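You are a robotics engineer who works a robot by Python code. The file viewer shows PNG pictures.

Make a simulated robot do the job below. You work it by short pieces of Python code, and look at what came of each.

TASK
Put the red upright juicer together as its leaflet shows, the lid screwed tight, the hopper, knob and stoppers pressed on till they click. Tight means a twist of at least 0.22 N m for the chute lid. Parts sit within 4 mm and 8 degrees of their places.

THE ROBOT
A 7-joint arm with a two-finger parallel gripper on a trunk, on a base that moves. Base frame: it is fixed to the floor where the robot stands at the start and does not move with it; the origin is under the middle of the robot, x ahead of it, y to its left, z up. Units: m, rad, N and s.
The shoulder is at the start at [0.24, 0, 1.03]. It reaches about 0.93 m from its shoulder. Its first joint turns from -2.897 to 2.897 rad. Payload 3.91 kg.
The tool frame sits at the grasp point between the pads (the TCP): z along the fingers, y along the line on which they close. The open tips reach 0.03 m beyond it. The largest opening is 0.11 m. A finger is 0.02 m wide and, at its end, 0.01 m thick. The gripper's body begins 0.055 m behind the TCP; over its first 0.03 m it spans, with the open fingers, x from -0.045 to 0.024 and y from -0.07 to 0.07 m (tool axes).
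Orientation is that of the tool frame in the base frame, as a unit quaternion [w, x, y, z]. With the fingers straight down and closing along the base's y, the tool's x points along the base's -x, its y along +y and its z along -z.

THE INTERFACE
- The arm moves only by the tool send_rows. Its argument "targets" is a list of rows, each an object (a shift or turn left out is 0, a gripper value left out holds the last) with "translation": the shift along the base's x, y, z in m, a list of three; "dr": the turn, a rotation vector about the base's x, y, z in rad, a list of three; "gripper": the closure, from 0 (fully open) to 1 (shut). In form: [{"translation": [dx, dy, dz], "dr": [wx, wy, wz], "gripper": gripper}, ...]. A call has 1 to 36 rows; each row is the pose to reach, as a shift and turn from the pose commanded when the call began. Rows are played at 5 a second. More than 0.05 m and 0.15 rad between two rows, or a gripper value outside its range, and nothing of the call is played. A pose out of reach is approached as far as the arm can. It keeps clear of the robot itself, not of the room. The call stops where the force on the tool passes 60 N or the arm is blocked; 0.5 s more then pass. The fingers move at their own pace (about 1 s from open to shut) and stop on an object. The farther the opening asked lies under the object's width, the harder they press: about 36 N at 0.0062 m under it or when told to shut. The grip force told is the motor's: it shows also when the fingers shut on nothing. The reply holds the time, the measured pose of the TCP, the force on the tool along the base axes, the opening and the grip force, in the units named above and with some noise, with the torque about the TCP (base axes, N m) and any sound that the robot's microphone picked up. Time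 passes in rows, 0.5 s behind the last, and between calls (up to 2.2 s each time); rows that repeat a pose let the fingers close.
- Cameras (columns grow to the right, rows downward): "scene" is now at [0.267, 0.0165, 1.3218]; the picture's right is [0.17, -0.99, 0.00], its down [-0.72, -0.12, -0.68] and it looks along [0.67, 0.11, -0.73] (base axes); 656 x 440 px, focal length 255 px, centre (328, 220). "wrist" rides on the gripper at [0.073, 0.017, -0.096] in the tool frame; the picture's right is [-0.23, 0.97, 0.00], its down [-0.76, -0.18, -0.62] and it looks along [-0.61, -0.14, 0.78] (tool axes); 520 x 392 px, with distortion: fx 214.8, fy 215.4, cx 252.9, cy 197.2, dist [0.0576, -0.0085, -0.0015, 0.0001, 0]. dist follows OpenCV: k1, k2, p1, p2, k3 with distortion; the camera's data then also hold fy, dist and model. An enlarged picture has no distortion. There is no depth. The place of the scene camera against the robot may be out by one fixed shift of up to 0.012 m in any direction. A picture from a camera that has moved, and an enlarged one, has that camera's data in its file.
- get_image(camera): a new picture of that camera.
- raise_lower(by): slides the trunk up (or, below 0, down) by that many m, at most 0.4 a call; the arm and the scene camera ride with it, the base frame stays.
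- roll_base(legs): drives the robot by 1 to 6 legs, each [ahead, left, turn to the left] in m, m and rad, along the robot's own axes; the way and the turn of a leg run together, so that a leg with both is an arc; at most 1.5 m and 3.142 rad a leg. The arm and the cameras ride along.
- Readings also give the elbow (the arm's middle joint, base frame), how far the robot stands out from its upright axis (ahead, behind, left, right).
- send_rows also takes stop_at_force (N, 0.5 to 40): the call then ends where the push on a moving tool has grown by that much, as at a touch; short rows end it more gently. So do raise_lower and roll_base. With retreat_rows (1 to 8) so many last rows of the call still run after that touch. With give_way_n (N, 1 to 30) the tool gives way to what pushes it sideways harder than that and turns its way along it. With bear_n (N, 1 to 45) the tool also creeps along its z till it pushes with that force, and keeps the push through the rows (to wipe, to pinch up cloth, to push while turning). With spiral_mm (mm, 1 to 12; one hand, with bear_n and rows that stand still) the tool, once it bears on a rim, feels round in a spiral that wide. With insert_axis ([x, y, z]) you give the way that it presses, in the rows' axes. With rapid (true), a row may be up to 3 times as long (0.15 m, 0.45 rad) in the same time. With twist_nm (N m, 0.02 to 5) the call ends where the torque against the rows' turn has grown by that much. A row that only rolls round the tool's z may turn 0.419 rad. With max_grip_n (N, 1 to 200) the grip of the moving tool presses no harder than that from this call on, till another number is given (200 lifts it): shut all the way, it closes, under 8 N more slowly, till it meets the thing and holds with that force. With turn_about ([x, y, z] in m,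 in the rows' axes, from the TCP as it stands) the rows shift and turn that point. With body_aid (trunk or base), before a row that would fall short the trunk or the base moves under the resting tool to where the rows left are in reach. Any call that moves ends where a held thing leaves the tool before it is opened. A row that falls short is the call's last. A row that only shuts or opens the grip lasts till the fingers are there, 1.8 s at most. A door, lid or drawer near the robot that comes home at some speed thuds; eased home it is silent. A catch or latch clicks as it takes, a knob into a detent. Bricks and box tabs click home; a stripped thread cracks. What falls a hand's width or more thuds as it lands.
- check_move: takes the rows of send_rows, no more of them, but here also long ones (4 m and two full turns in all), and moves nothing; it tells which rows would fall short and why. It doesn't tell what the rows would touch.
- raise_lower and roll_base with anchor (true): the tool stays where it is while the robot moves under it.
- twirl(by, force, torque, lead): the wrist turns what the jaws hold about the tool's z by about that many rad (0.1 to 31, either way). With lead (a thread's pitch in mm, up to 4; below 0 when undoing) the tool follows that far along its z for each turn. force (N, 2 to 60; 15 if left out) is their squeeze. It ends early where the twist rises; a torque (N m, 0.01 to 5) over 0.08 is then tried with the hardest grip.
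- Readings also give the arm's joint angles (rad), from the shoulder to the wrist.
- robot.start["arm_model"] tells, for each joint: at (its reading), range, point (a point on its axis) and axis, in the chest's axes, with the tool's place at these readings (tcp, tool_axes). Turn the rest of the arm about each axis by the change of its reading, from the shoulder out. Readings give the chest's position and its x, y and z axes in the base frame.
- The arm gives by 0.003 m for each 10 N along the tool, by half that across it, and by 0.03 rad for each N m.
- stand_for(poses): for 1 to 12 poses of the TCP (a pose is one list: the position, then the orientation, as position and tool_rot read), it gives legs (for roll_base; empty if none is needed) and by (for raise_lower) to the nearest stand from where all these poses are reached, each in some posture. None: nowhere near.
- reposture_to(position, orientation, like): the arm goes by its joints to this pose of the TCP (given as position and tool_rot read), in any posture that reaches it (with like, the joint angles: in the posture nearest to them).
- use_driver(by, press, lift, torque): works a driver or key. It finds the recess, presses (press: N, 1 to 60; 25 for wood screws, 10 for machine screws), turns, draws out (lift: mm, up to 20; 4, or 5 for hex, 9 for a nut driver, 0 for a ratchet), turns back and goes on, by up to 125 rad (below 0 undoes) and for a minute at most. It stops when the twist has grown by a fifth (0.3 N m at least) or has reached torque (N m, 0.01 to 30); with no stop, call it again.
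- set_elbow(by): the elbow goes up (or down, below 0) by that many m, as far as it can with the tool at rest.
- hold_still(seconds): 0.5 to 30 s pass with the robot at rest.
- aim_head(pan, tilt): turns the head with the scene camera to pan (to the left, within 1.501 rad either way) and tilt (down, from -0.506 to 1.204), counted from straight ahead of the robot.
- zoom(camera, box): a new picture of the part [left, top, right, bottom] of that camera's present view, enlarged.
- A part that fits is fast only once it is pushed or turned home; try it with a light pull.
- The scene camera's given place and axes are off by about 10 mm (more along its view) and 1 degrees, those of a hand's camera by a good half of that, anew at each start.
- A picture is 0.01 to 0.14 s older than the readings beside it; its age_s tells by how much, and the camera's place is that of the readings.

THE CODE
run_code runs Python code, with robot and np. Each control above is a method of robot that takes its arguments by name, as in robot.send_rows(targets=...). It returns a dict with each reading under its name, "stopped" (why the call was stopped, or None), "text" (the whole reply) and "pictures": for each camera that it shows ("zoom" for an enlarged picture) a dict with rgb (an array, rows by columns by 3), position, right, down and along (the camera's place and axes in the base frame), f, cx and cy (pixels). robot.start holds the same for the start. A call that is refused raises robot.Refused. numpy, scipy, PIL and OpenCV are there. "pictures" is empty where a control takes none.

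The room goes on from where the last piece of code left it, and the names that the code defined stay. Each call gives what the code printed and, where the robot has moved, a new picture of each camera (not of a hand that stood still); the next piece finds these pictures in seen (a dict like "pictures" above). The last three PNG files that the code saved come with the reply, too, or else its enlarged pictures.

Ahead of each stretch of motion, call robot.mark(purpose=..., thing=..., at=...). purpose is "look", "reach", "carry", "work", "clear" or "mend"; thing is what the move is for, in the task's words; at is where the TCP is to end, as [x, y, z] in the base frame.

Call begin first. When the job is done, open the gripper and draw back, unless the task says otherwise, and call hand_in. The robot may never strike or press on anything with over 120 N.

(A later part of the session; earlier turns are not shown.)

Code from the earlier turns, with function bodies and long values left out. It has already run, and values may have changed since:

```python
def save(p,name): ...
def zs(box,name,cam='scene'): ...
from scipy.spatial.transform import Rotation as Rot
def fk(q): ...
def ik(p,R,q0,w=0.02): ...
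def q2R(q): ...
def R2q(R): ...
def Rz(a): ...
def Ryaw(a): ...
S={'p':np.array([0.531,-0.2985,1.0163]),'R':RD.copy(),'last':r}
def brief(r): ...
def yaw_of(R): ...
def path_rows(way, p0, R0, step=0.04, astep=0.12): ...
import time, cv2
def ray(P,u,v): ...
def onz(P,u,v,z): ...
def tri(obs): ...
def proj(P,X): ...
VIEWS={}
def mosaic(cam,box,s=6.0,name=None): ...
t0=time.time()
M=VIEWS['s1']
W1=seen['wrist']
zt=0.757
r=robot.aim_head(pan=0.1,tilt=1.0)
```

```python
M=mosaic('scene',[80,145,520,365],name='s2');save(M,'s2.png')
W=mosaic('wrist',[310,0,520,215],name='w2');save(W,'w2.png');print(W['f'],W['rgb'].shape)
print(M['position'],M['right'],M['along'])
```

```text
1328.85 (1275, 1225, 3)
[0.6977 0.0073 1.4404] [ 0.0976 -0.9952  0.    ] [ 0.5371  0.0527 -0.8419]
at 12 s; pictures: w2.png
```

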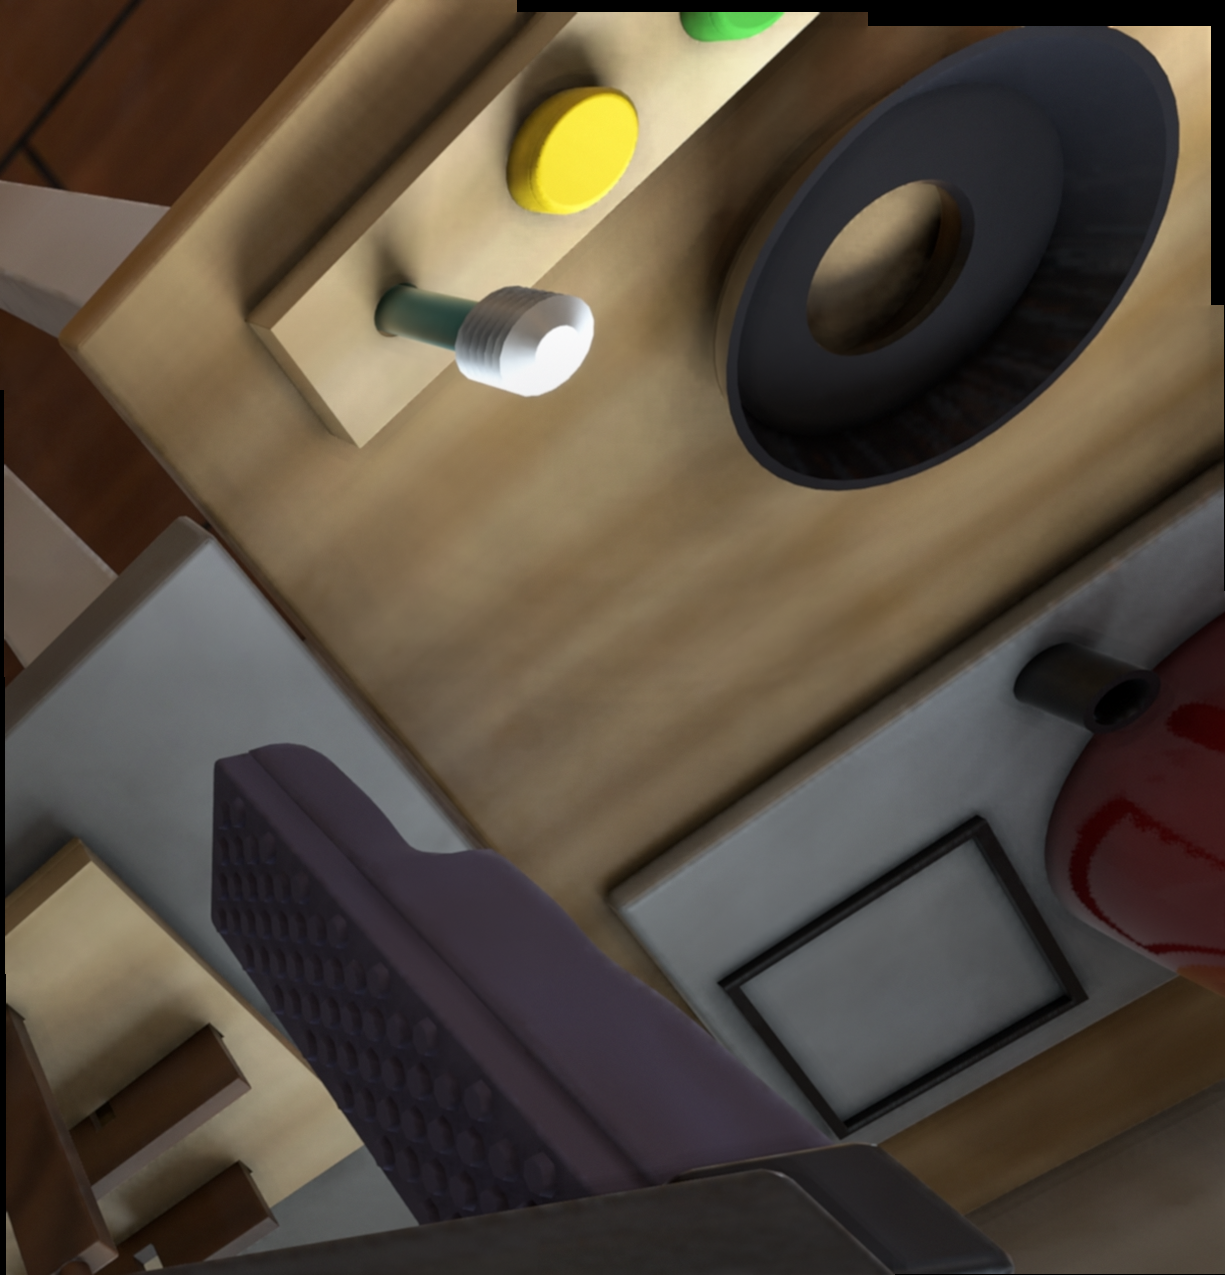

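View /workdir/runs/start0/s2.png

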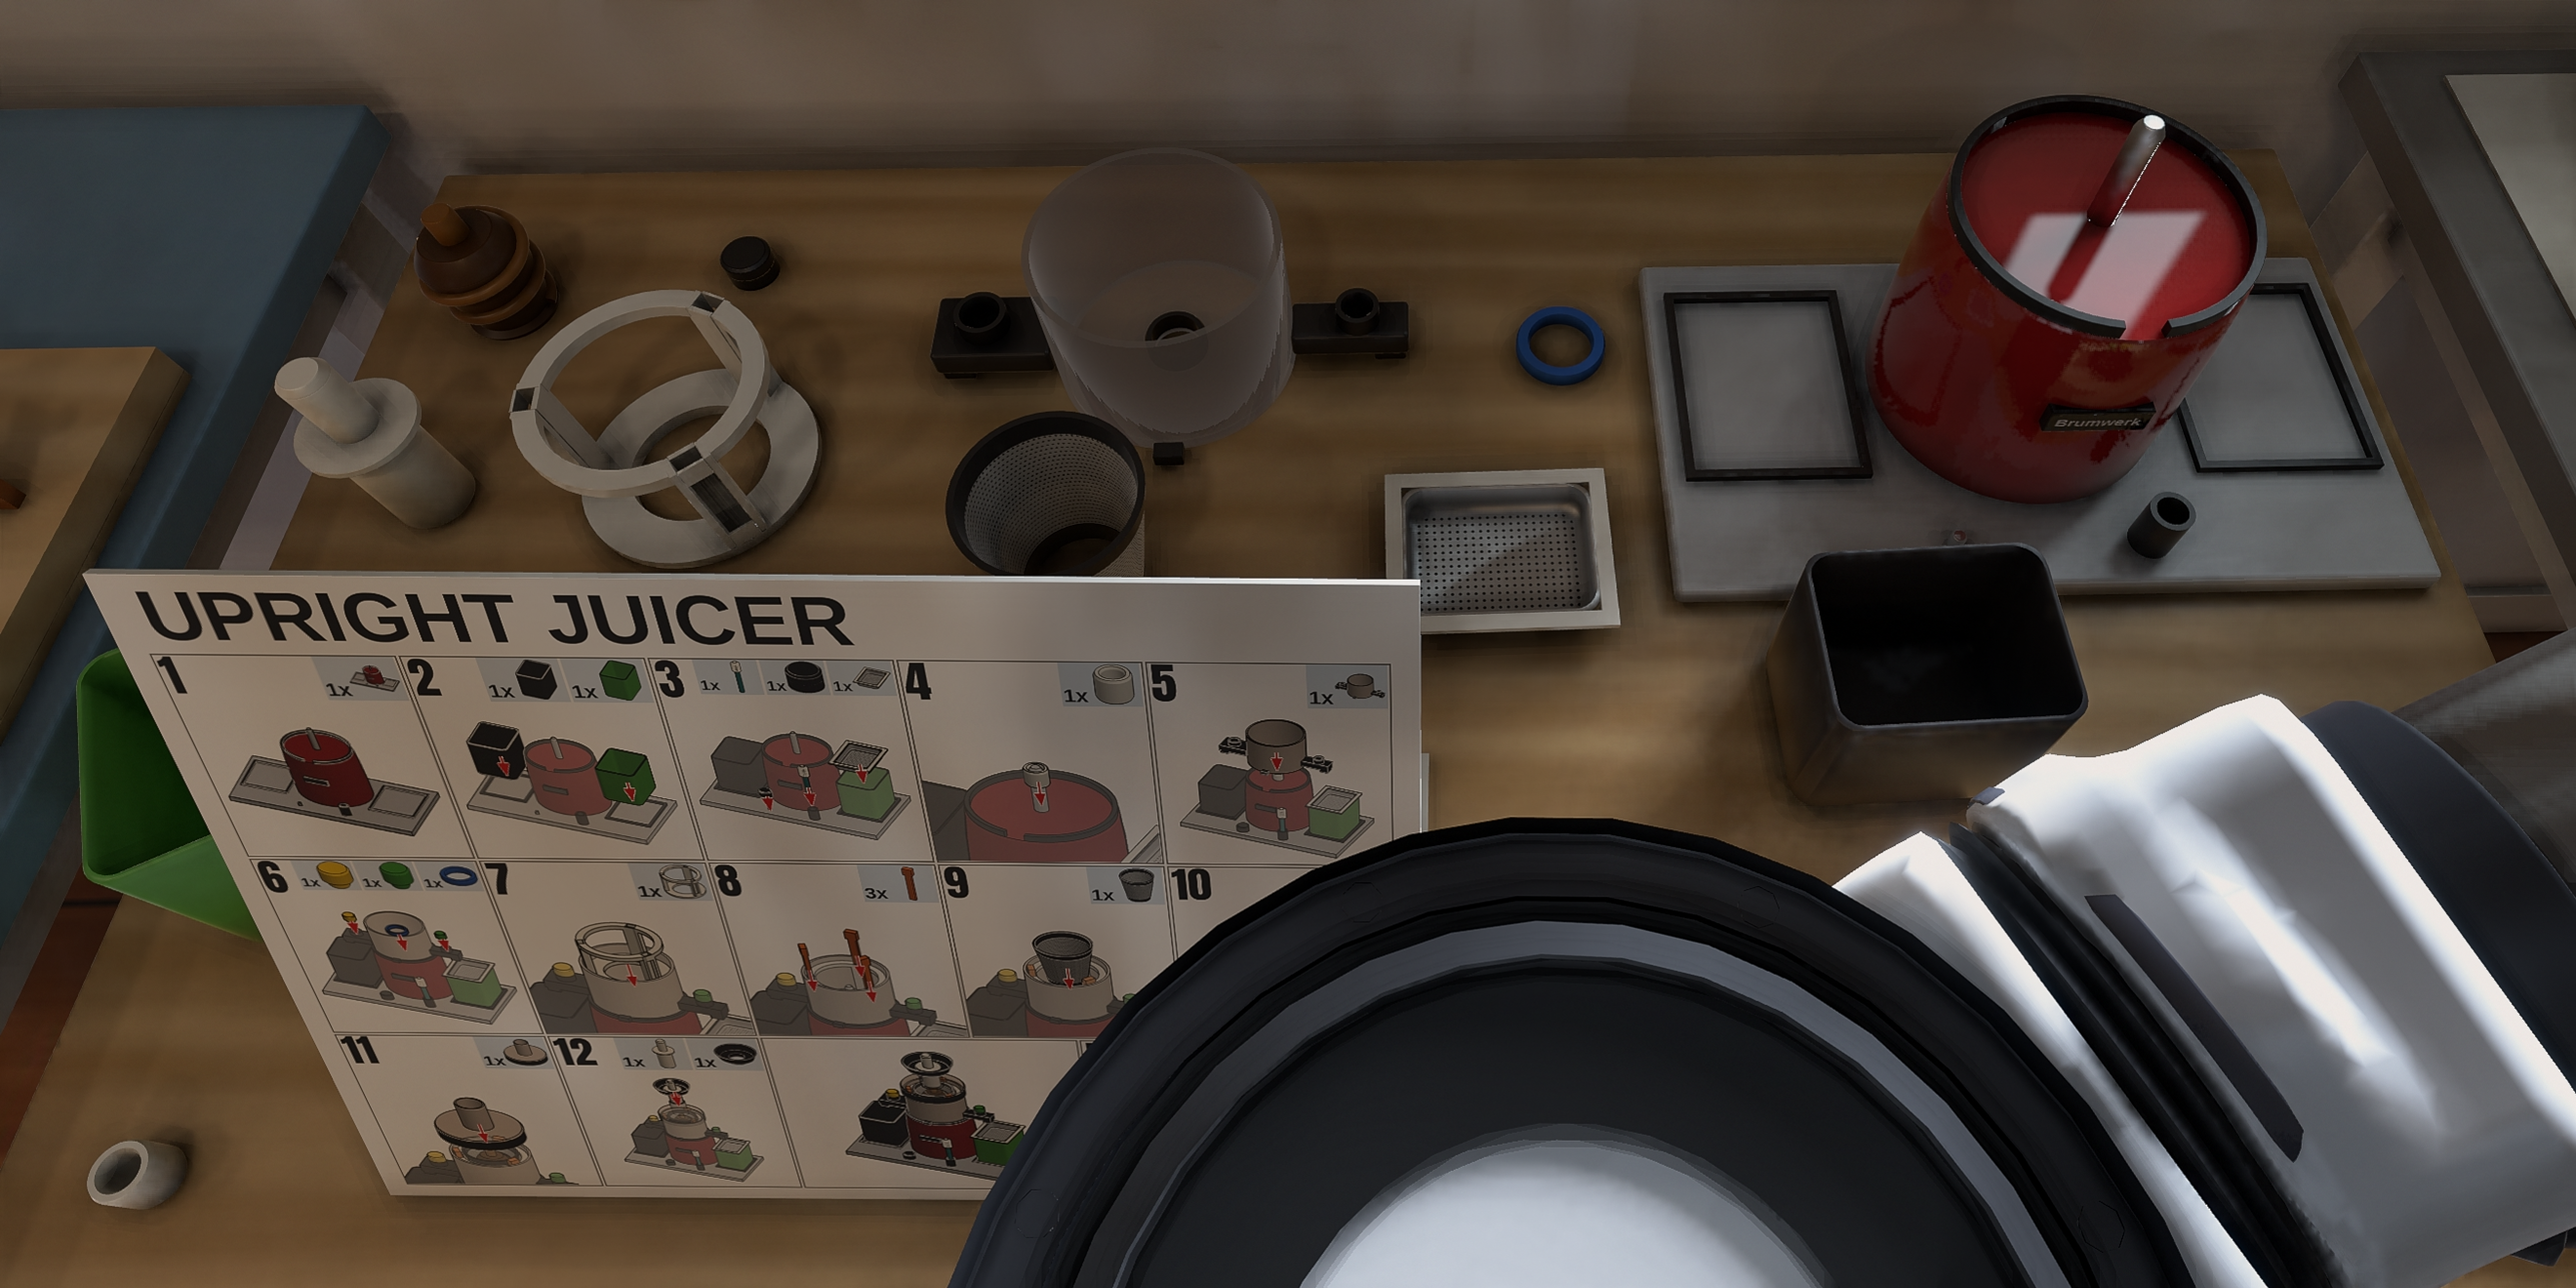

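```python
def camR(P): 
    R=np.c_[P['right'],P['down'],P['along']];u,_,vt=np.linalg.svd(R);return u@vt
def rel(P,rd):
    R=q2R(rd['tool_rot']);return R.T@(np.array(P['position'])-rd['position']),Rot.from_matrix(R.T@camR(P)).as_rotvec()
print(rel(robot.start['pictures']['wrist'],robot.start))
print(rel(W1,VIEWS['s1']['read']))
print(rel(VIEWS['w2'],VIEWS['w2']['read']),rel(seen['wrist'],VIEWS['w2']['read']))
g=robot.get_image(camera='wrist');print(g.keys());print(g.get('position'),g['pictures']['wrist']['position'],VIEWS['w2']['position'])
def crop(P,box,k=1,gam=0.7,grid=50,name=None,marks=None):
    l,t,rr,b=[int(round(x)) for x in box];H,W=P['rgb'].shape[:2];l=max(l,0);t=max(t,0);rr=min(rr,W);b=min(b,H)
    im=P['rgb'][t:b,l:rr].astype(np.float32)/255;im=(im**gam*255).astype(np.uint8)
    im=cv2.resize(im,None,fx=k,fy=k,interpolation=cv2.INTER_CUBIC).copy()
    if grid:
        for x in range((l//grid+1)*grid,rr,grid):
            X=int((x-l+0.5)*k);cv2.line(im,(X,0),(X,8),(255,255,0),1);cv2.putText(im,str(x),(X-14,20),0,0.38,(255,255,0),1)
        for y in range((t//grid+1)*grid,b,grid):
            Y=int((y-t+0.5)*k);cv2.line(im,(0,Y),(8,Y),(255,255,0),1);cv2.putText(im,str(y),(10,Y+4),0,0.38,(255,255,0),1)
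    if marks:
        for uv,col in marks:
            for u,v in np.atleast_2d(uv):
                if np.isfinite(u) and abs(u)<1e4 and abs(v)<1e4: cv2.circle(im,(int(round(((u-l+0.5)*k-0.5)*16)),int(round(((v-t+0.5)*k-0.5)*16))),18,col,-1,cv2.LINE_AA,4)
    if name: save(im,name)
    return im
M=VIEWS['s2']
crop(M,[250,150,950,620],2,0.6,name='a.png');crop(M,[920,120,1700,680],2,0.6,name='b.png');crop(M,[1650,70,2550,850],2,0.6,name='c.png');
```

```text
(array([ 0.0728,  0.0174, -0.0969]), array([-0.4784, -0.6047,  1.7231]))
(array([ 0.0724,  0.0163, -0.0961]), array([-0.4785, -0.6006,  1.7235]))
(array([ 0.0724,  0.0171, -0.0977]), array([-0.4795, -0.5997,  1.7247])) (array([ 0.0724,  0.0171, -0.0977]), array([-0.4795, -0.5997,  1.7247]))
dict_keys(['stopped', 'text', 'taken', 'pictures'])
None [ 0.6456 -0.572   1.2485] [ 0.6456 -0.572   1.2485]
at 12 s; pictures: a.png, b.png, c.png
```

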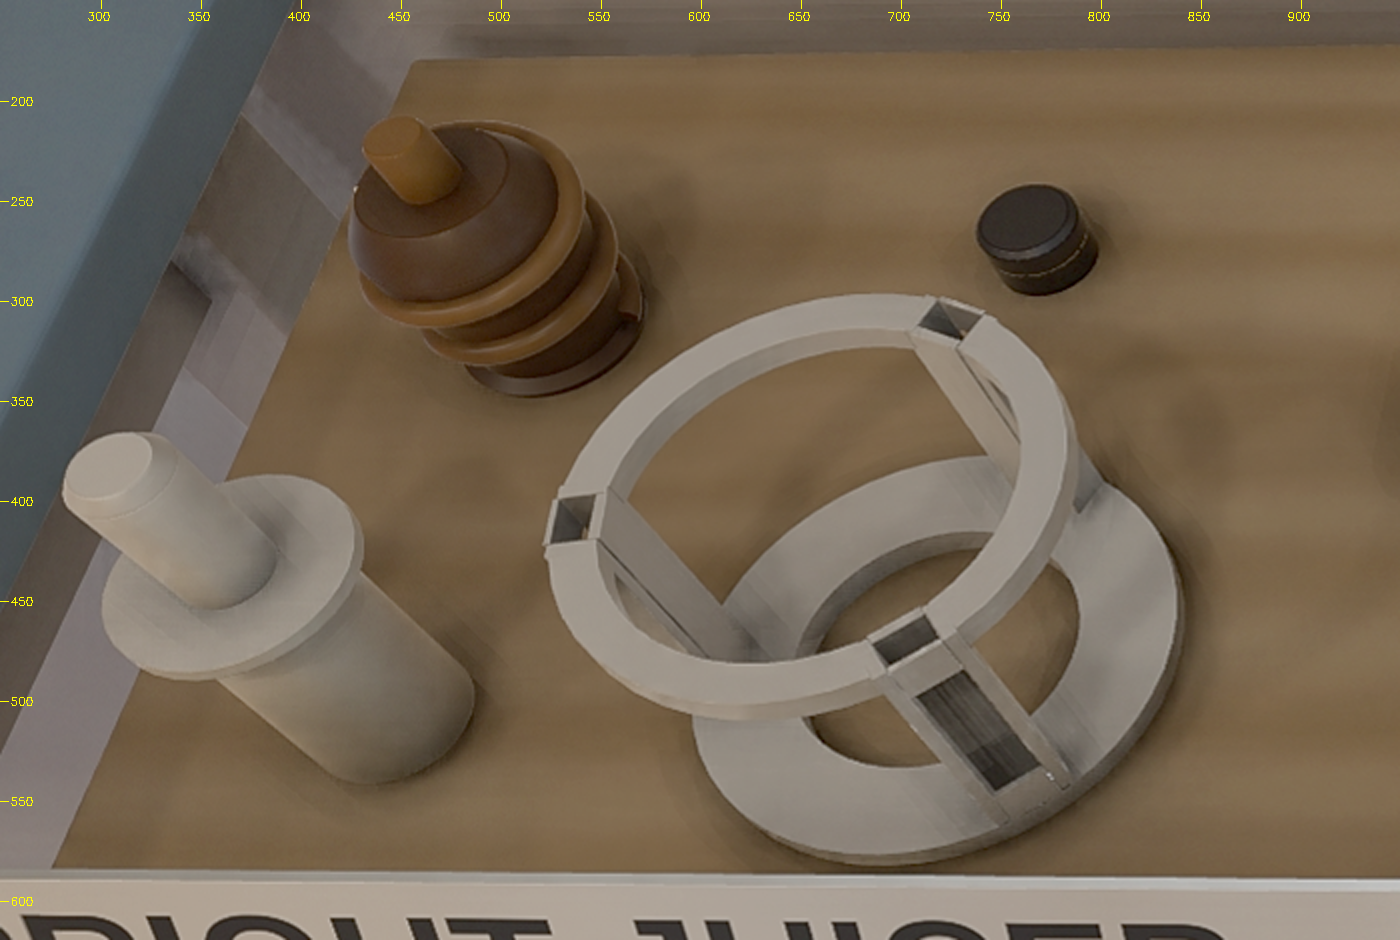

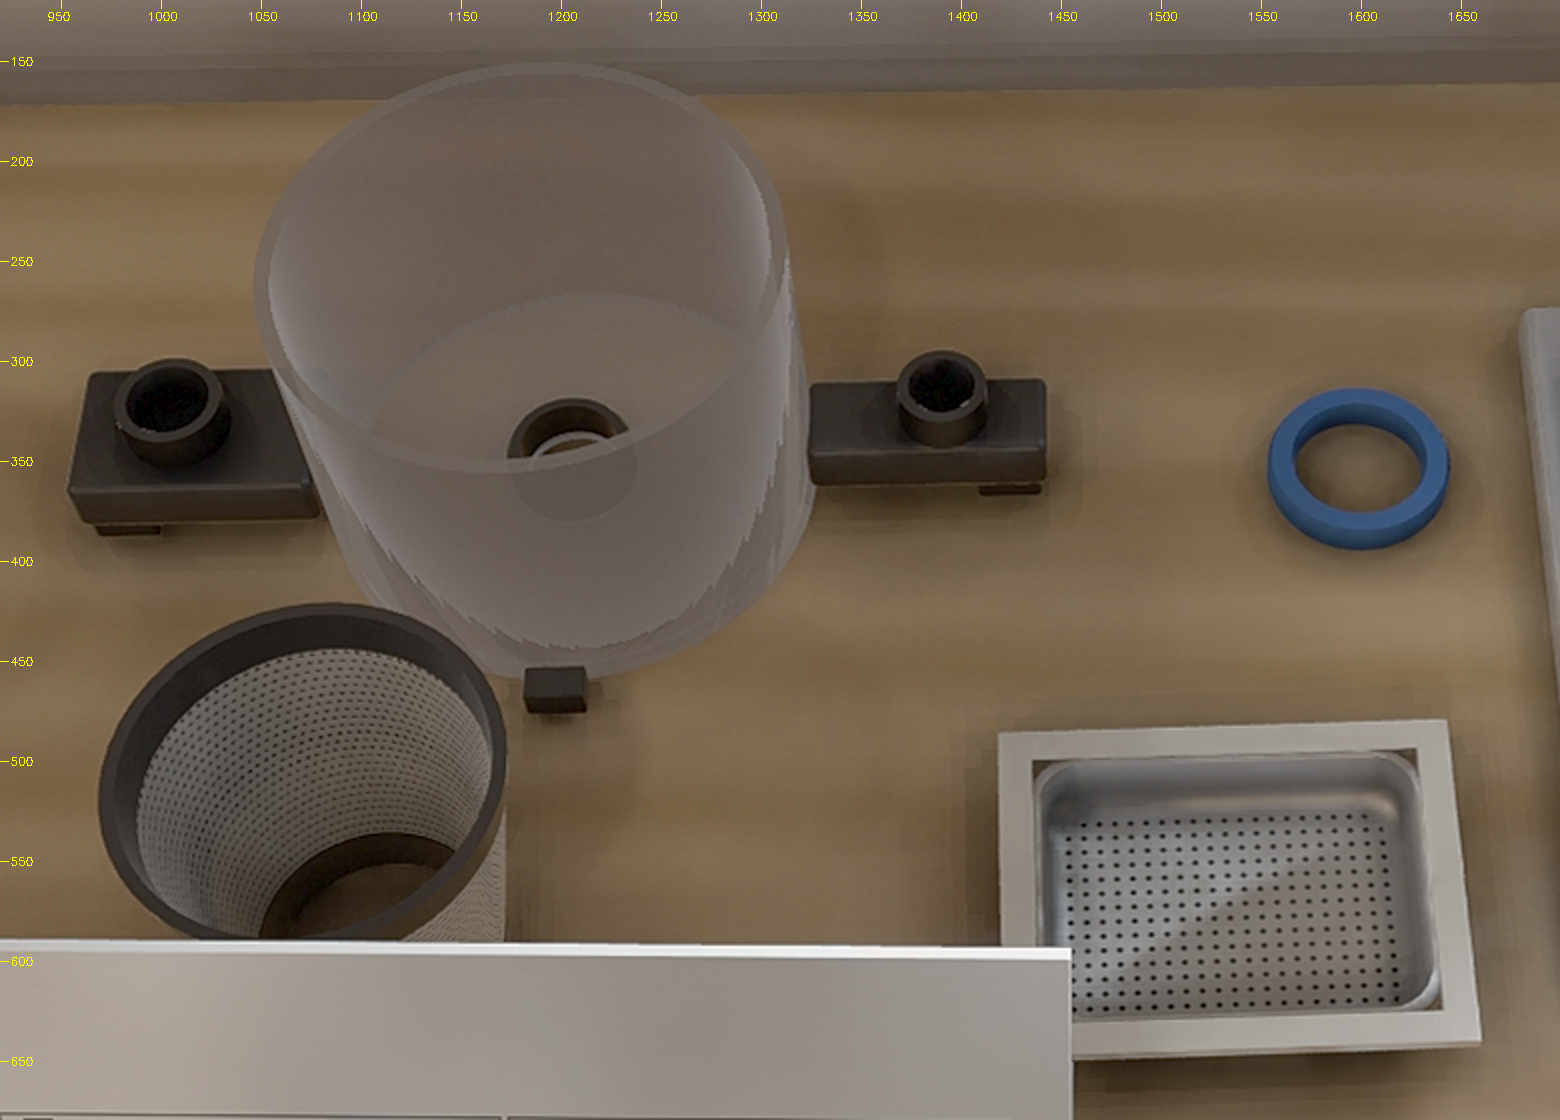

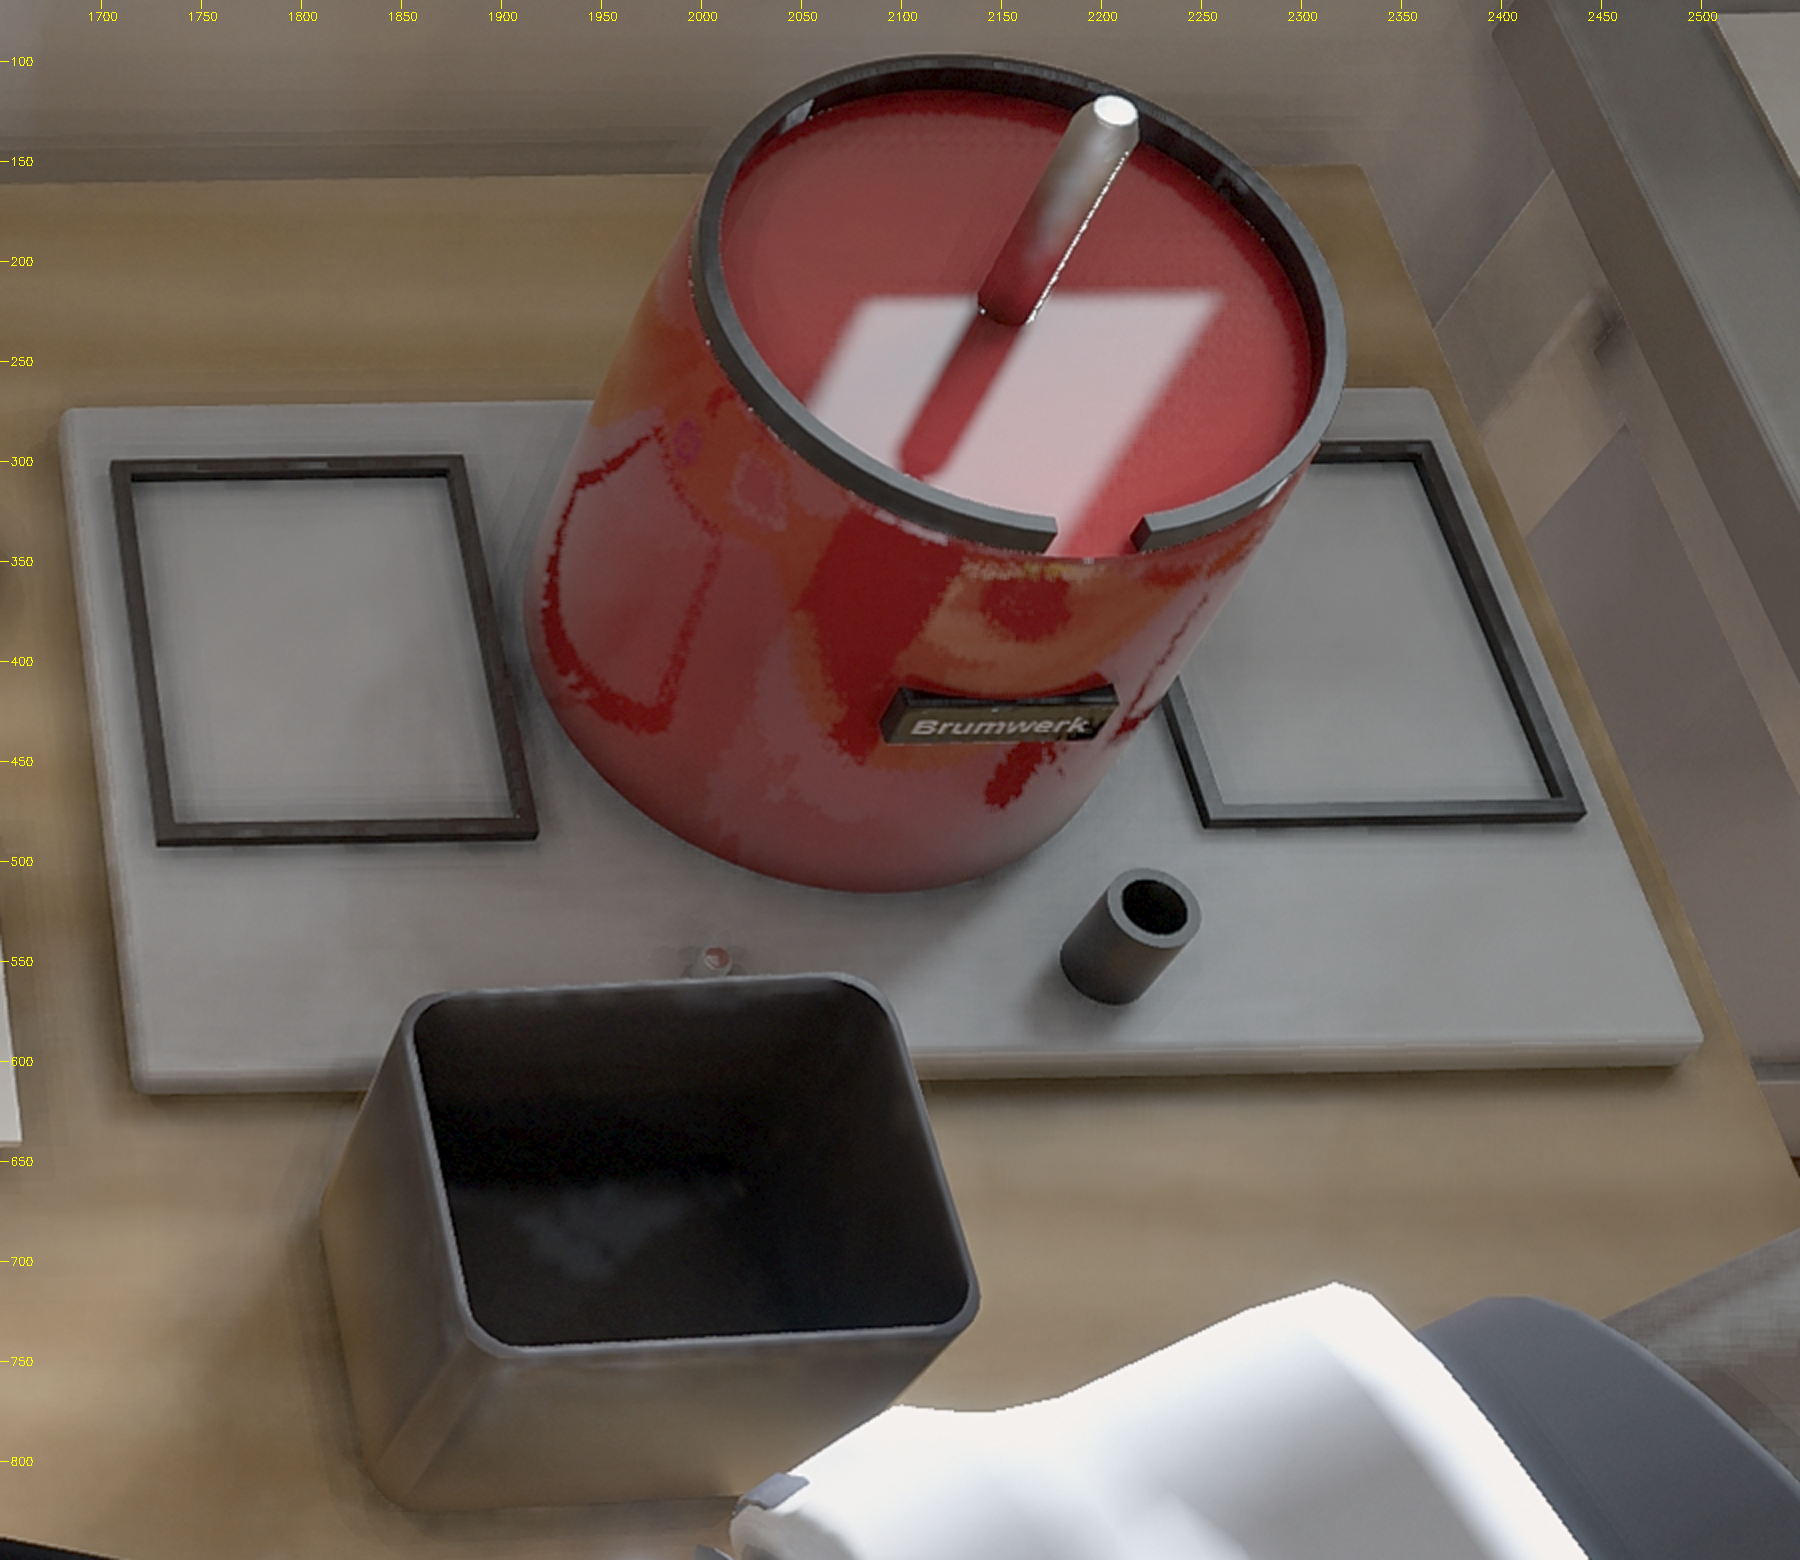

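```python
F0=mosaic('wrist',[95,110,470,260],name='f0');print(F0['rgb'].shape)
def toolpose_nom(rd): return np.array(rd['position']),q2R(rd['tool_rot'])
p,R=toolpose_nom(F0['read'])
tips=np.array([[sx*0.01,sy*0.0549,z] for sx in(-1,1) for sy in(-1,1) for z in (0.03,0.02,0.01,0,-0.01,-0.02)])
uv=proj(F0,tips@R.T+p);print(uv[::6])
crop(F0,[50,280,750,900],2,0.6,name='a.png',marks=[(uv,(0,255,0))]);crop(F0,[1400,50,2200,700],2,0.6,name='b.png',marks=[(uv,(0,255,0))]);
```

```text
(900, 2210, 3)
[[ 518.9691  492.0224]
 [1435.8854  311.691 ]
 [ 444.5247  355.4483]
 [1436.7112  142.8541]]
at 12 s; pictures: a.png, b.png
```

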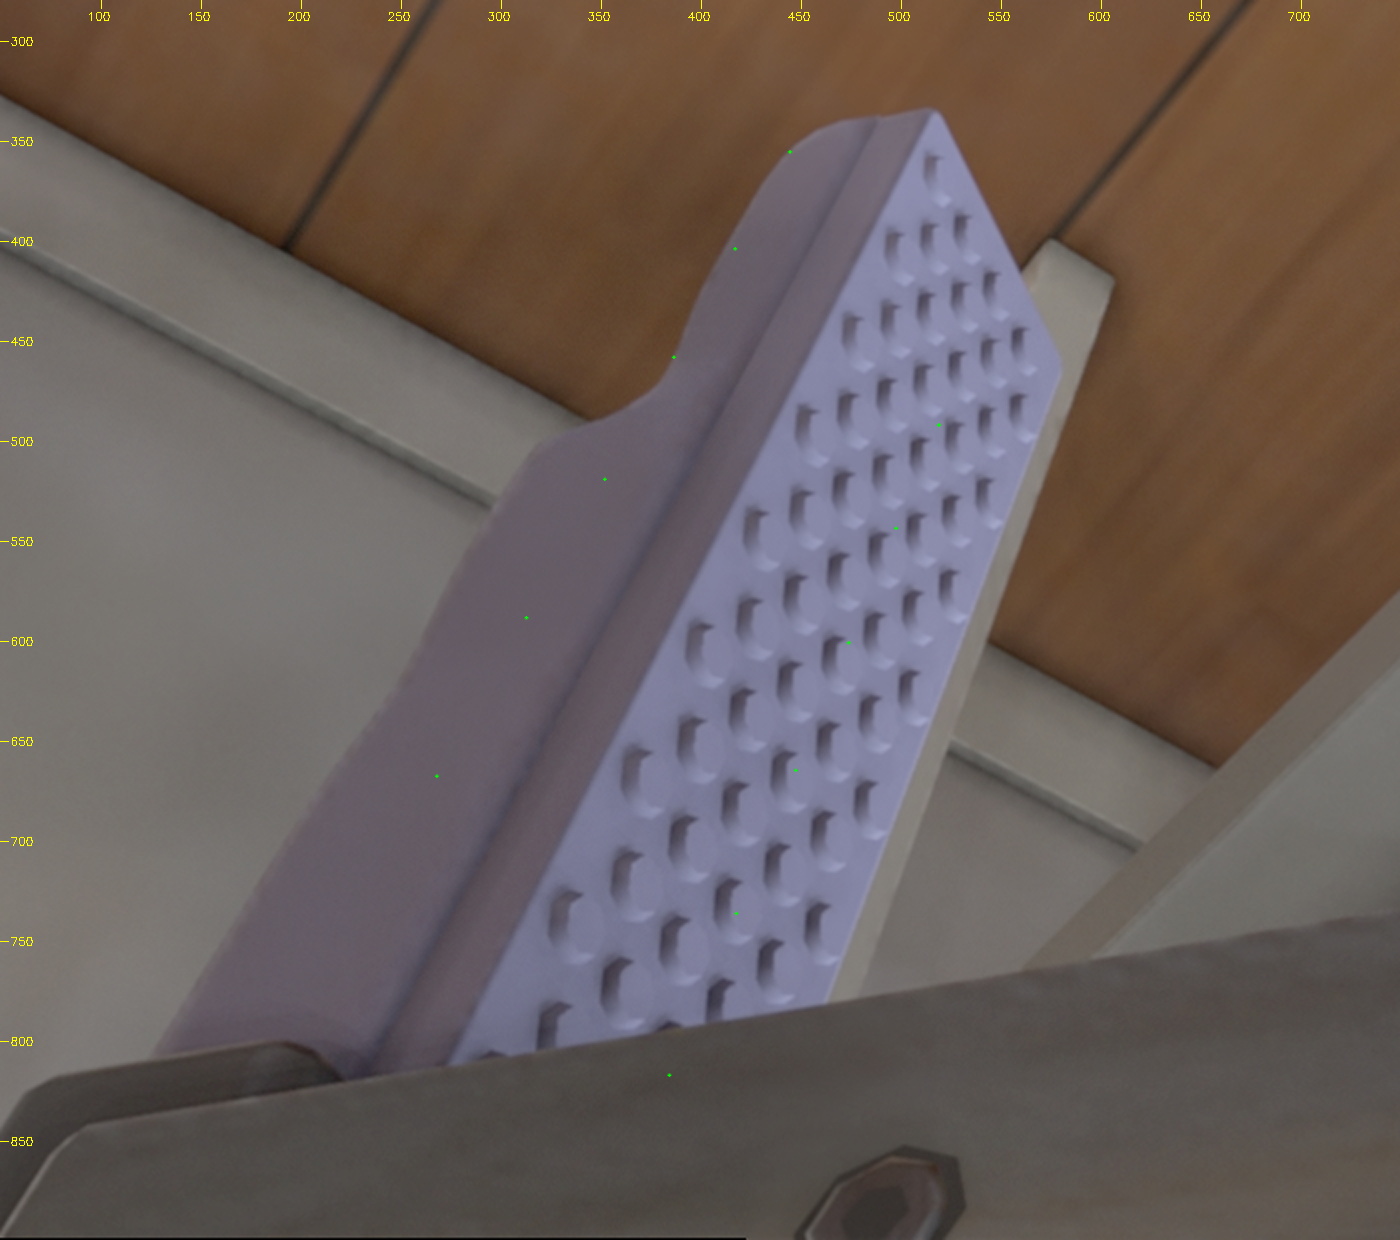

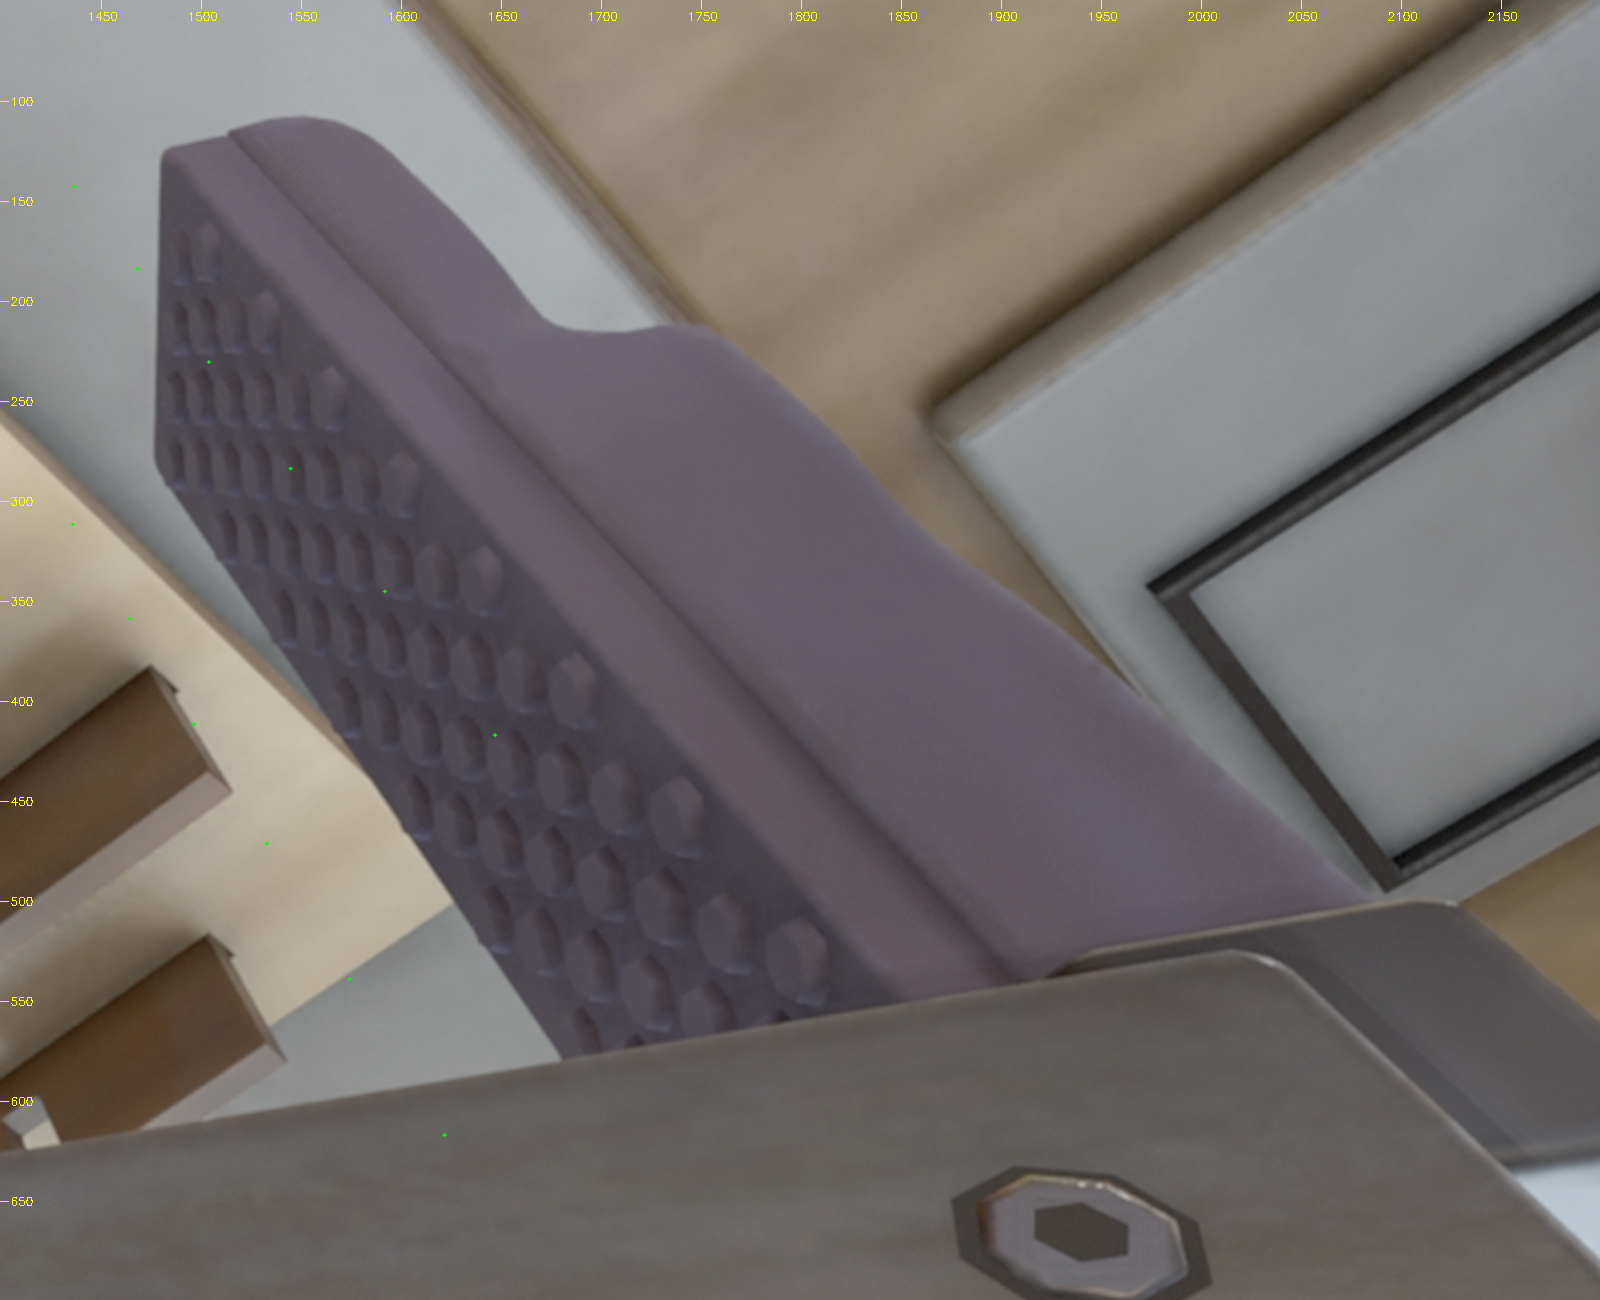

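```python
crop(VIEWS['s1'],[1300,30,1950,570],3,0.6,name='a.png');crop(VIEWS['s1'],[1550,460,2200,860],3,0.7,name='b.png');crop(VIEWS['w2'],[580,600,1225,1180],2,0.6,name='c.png');
```

```text
at 12 s; pictures: a.png, b.png, c.png
```

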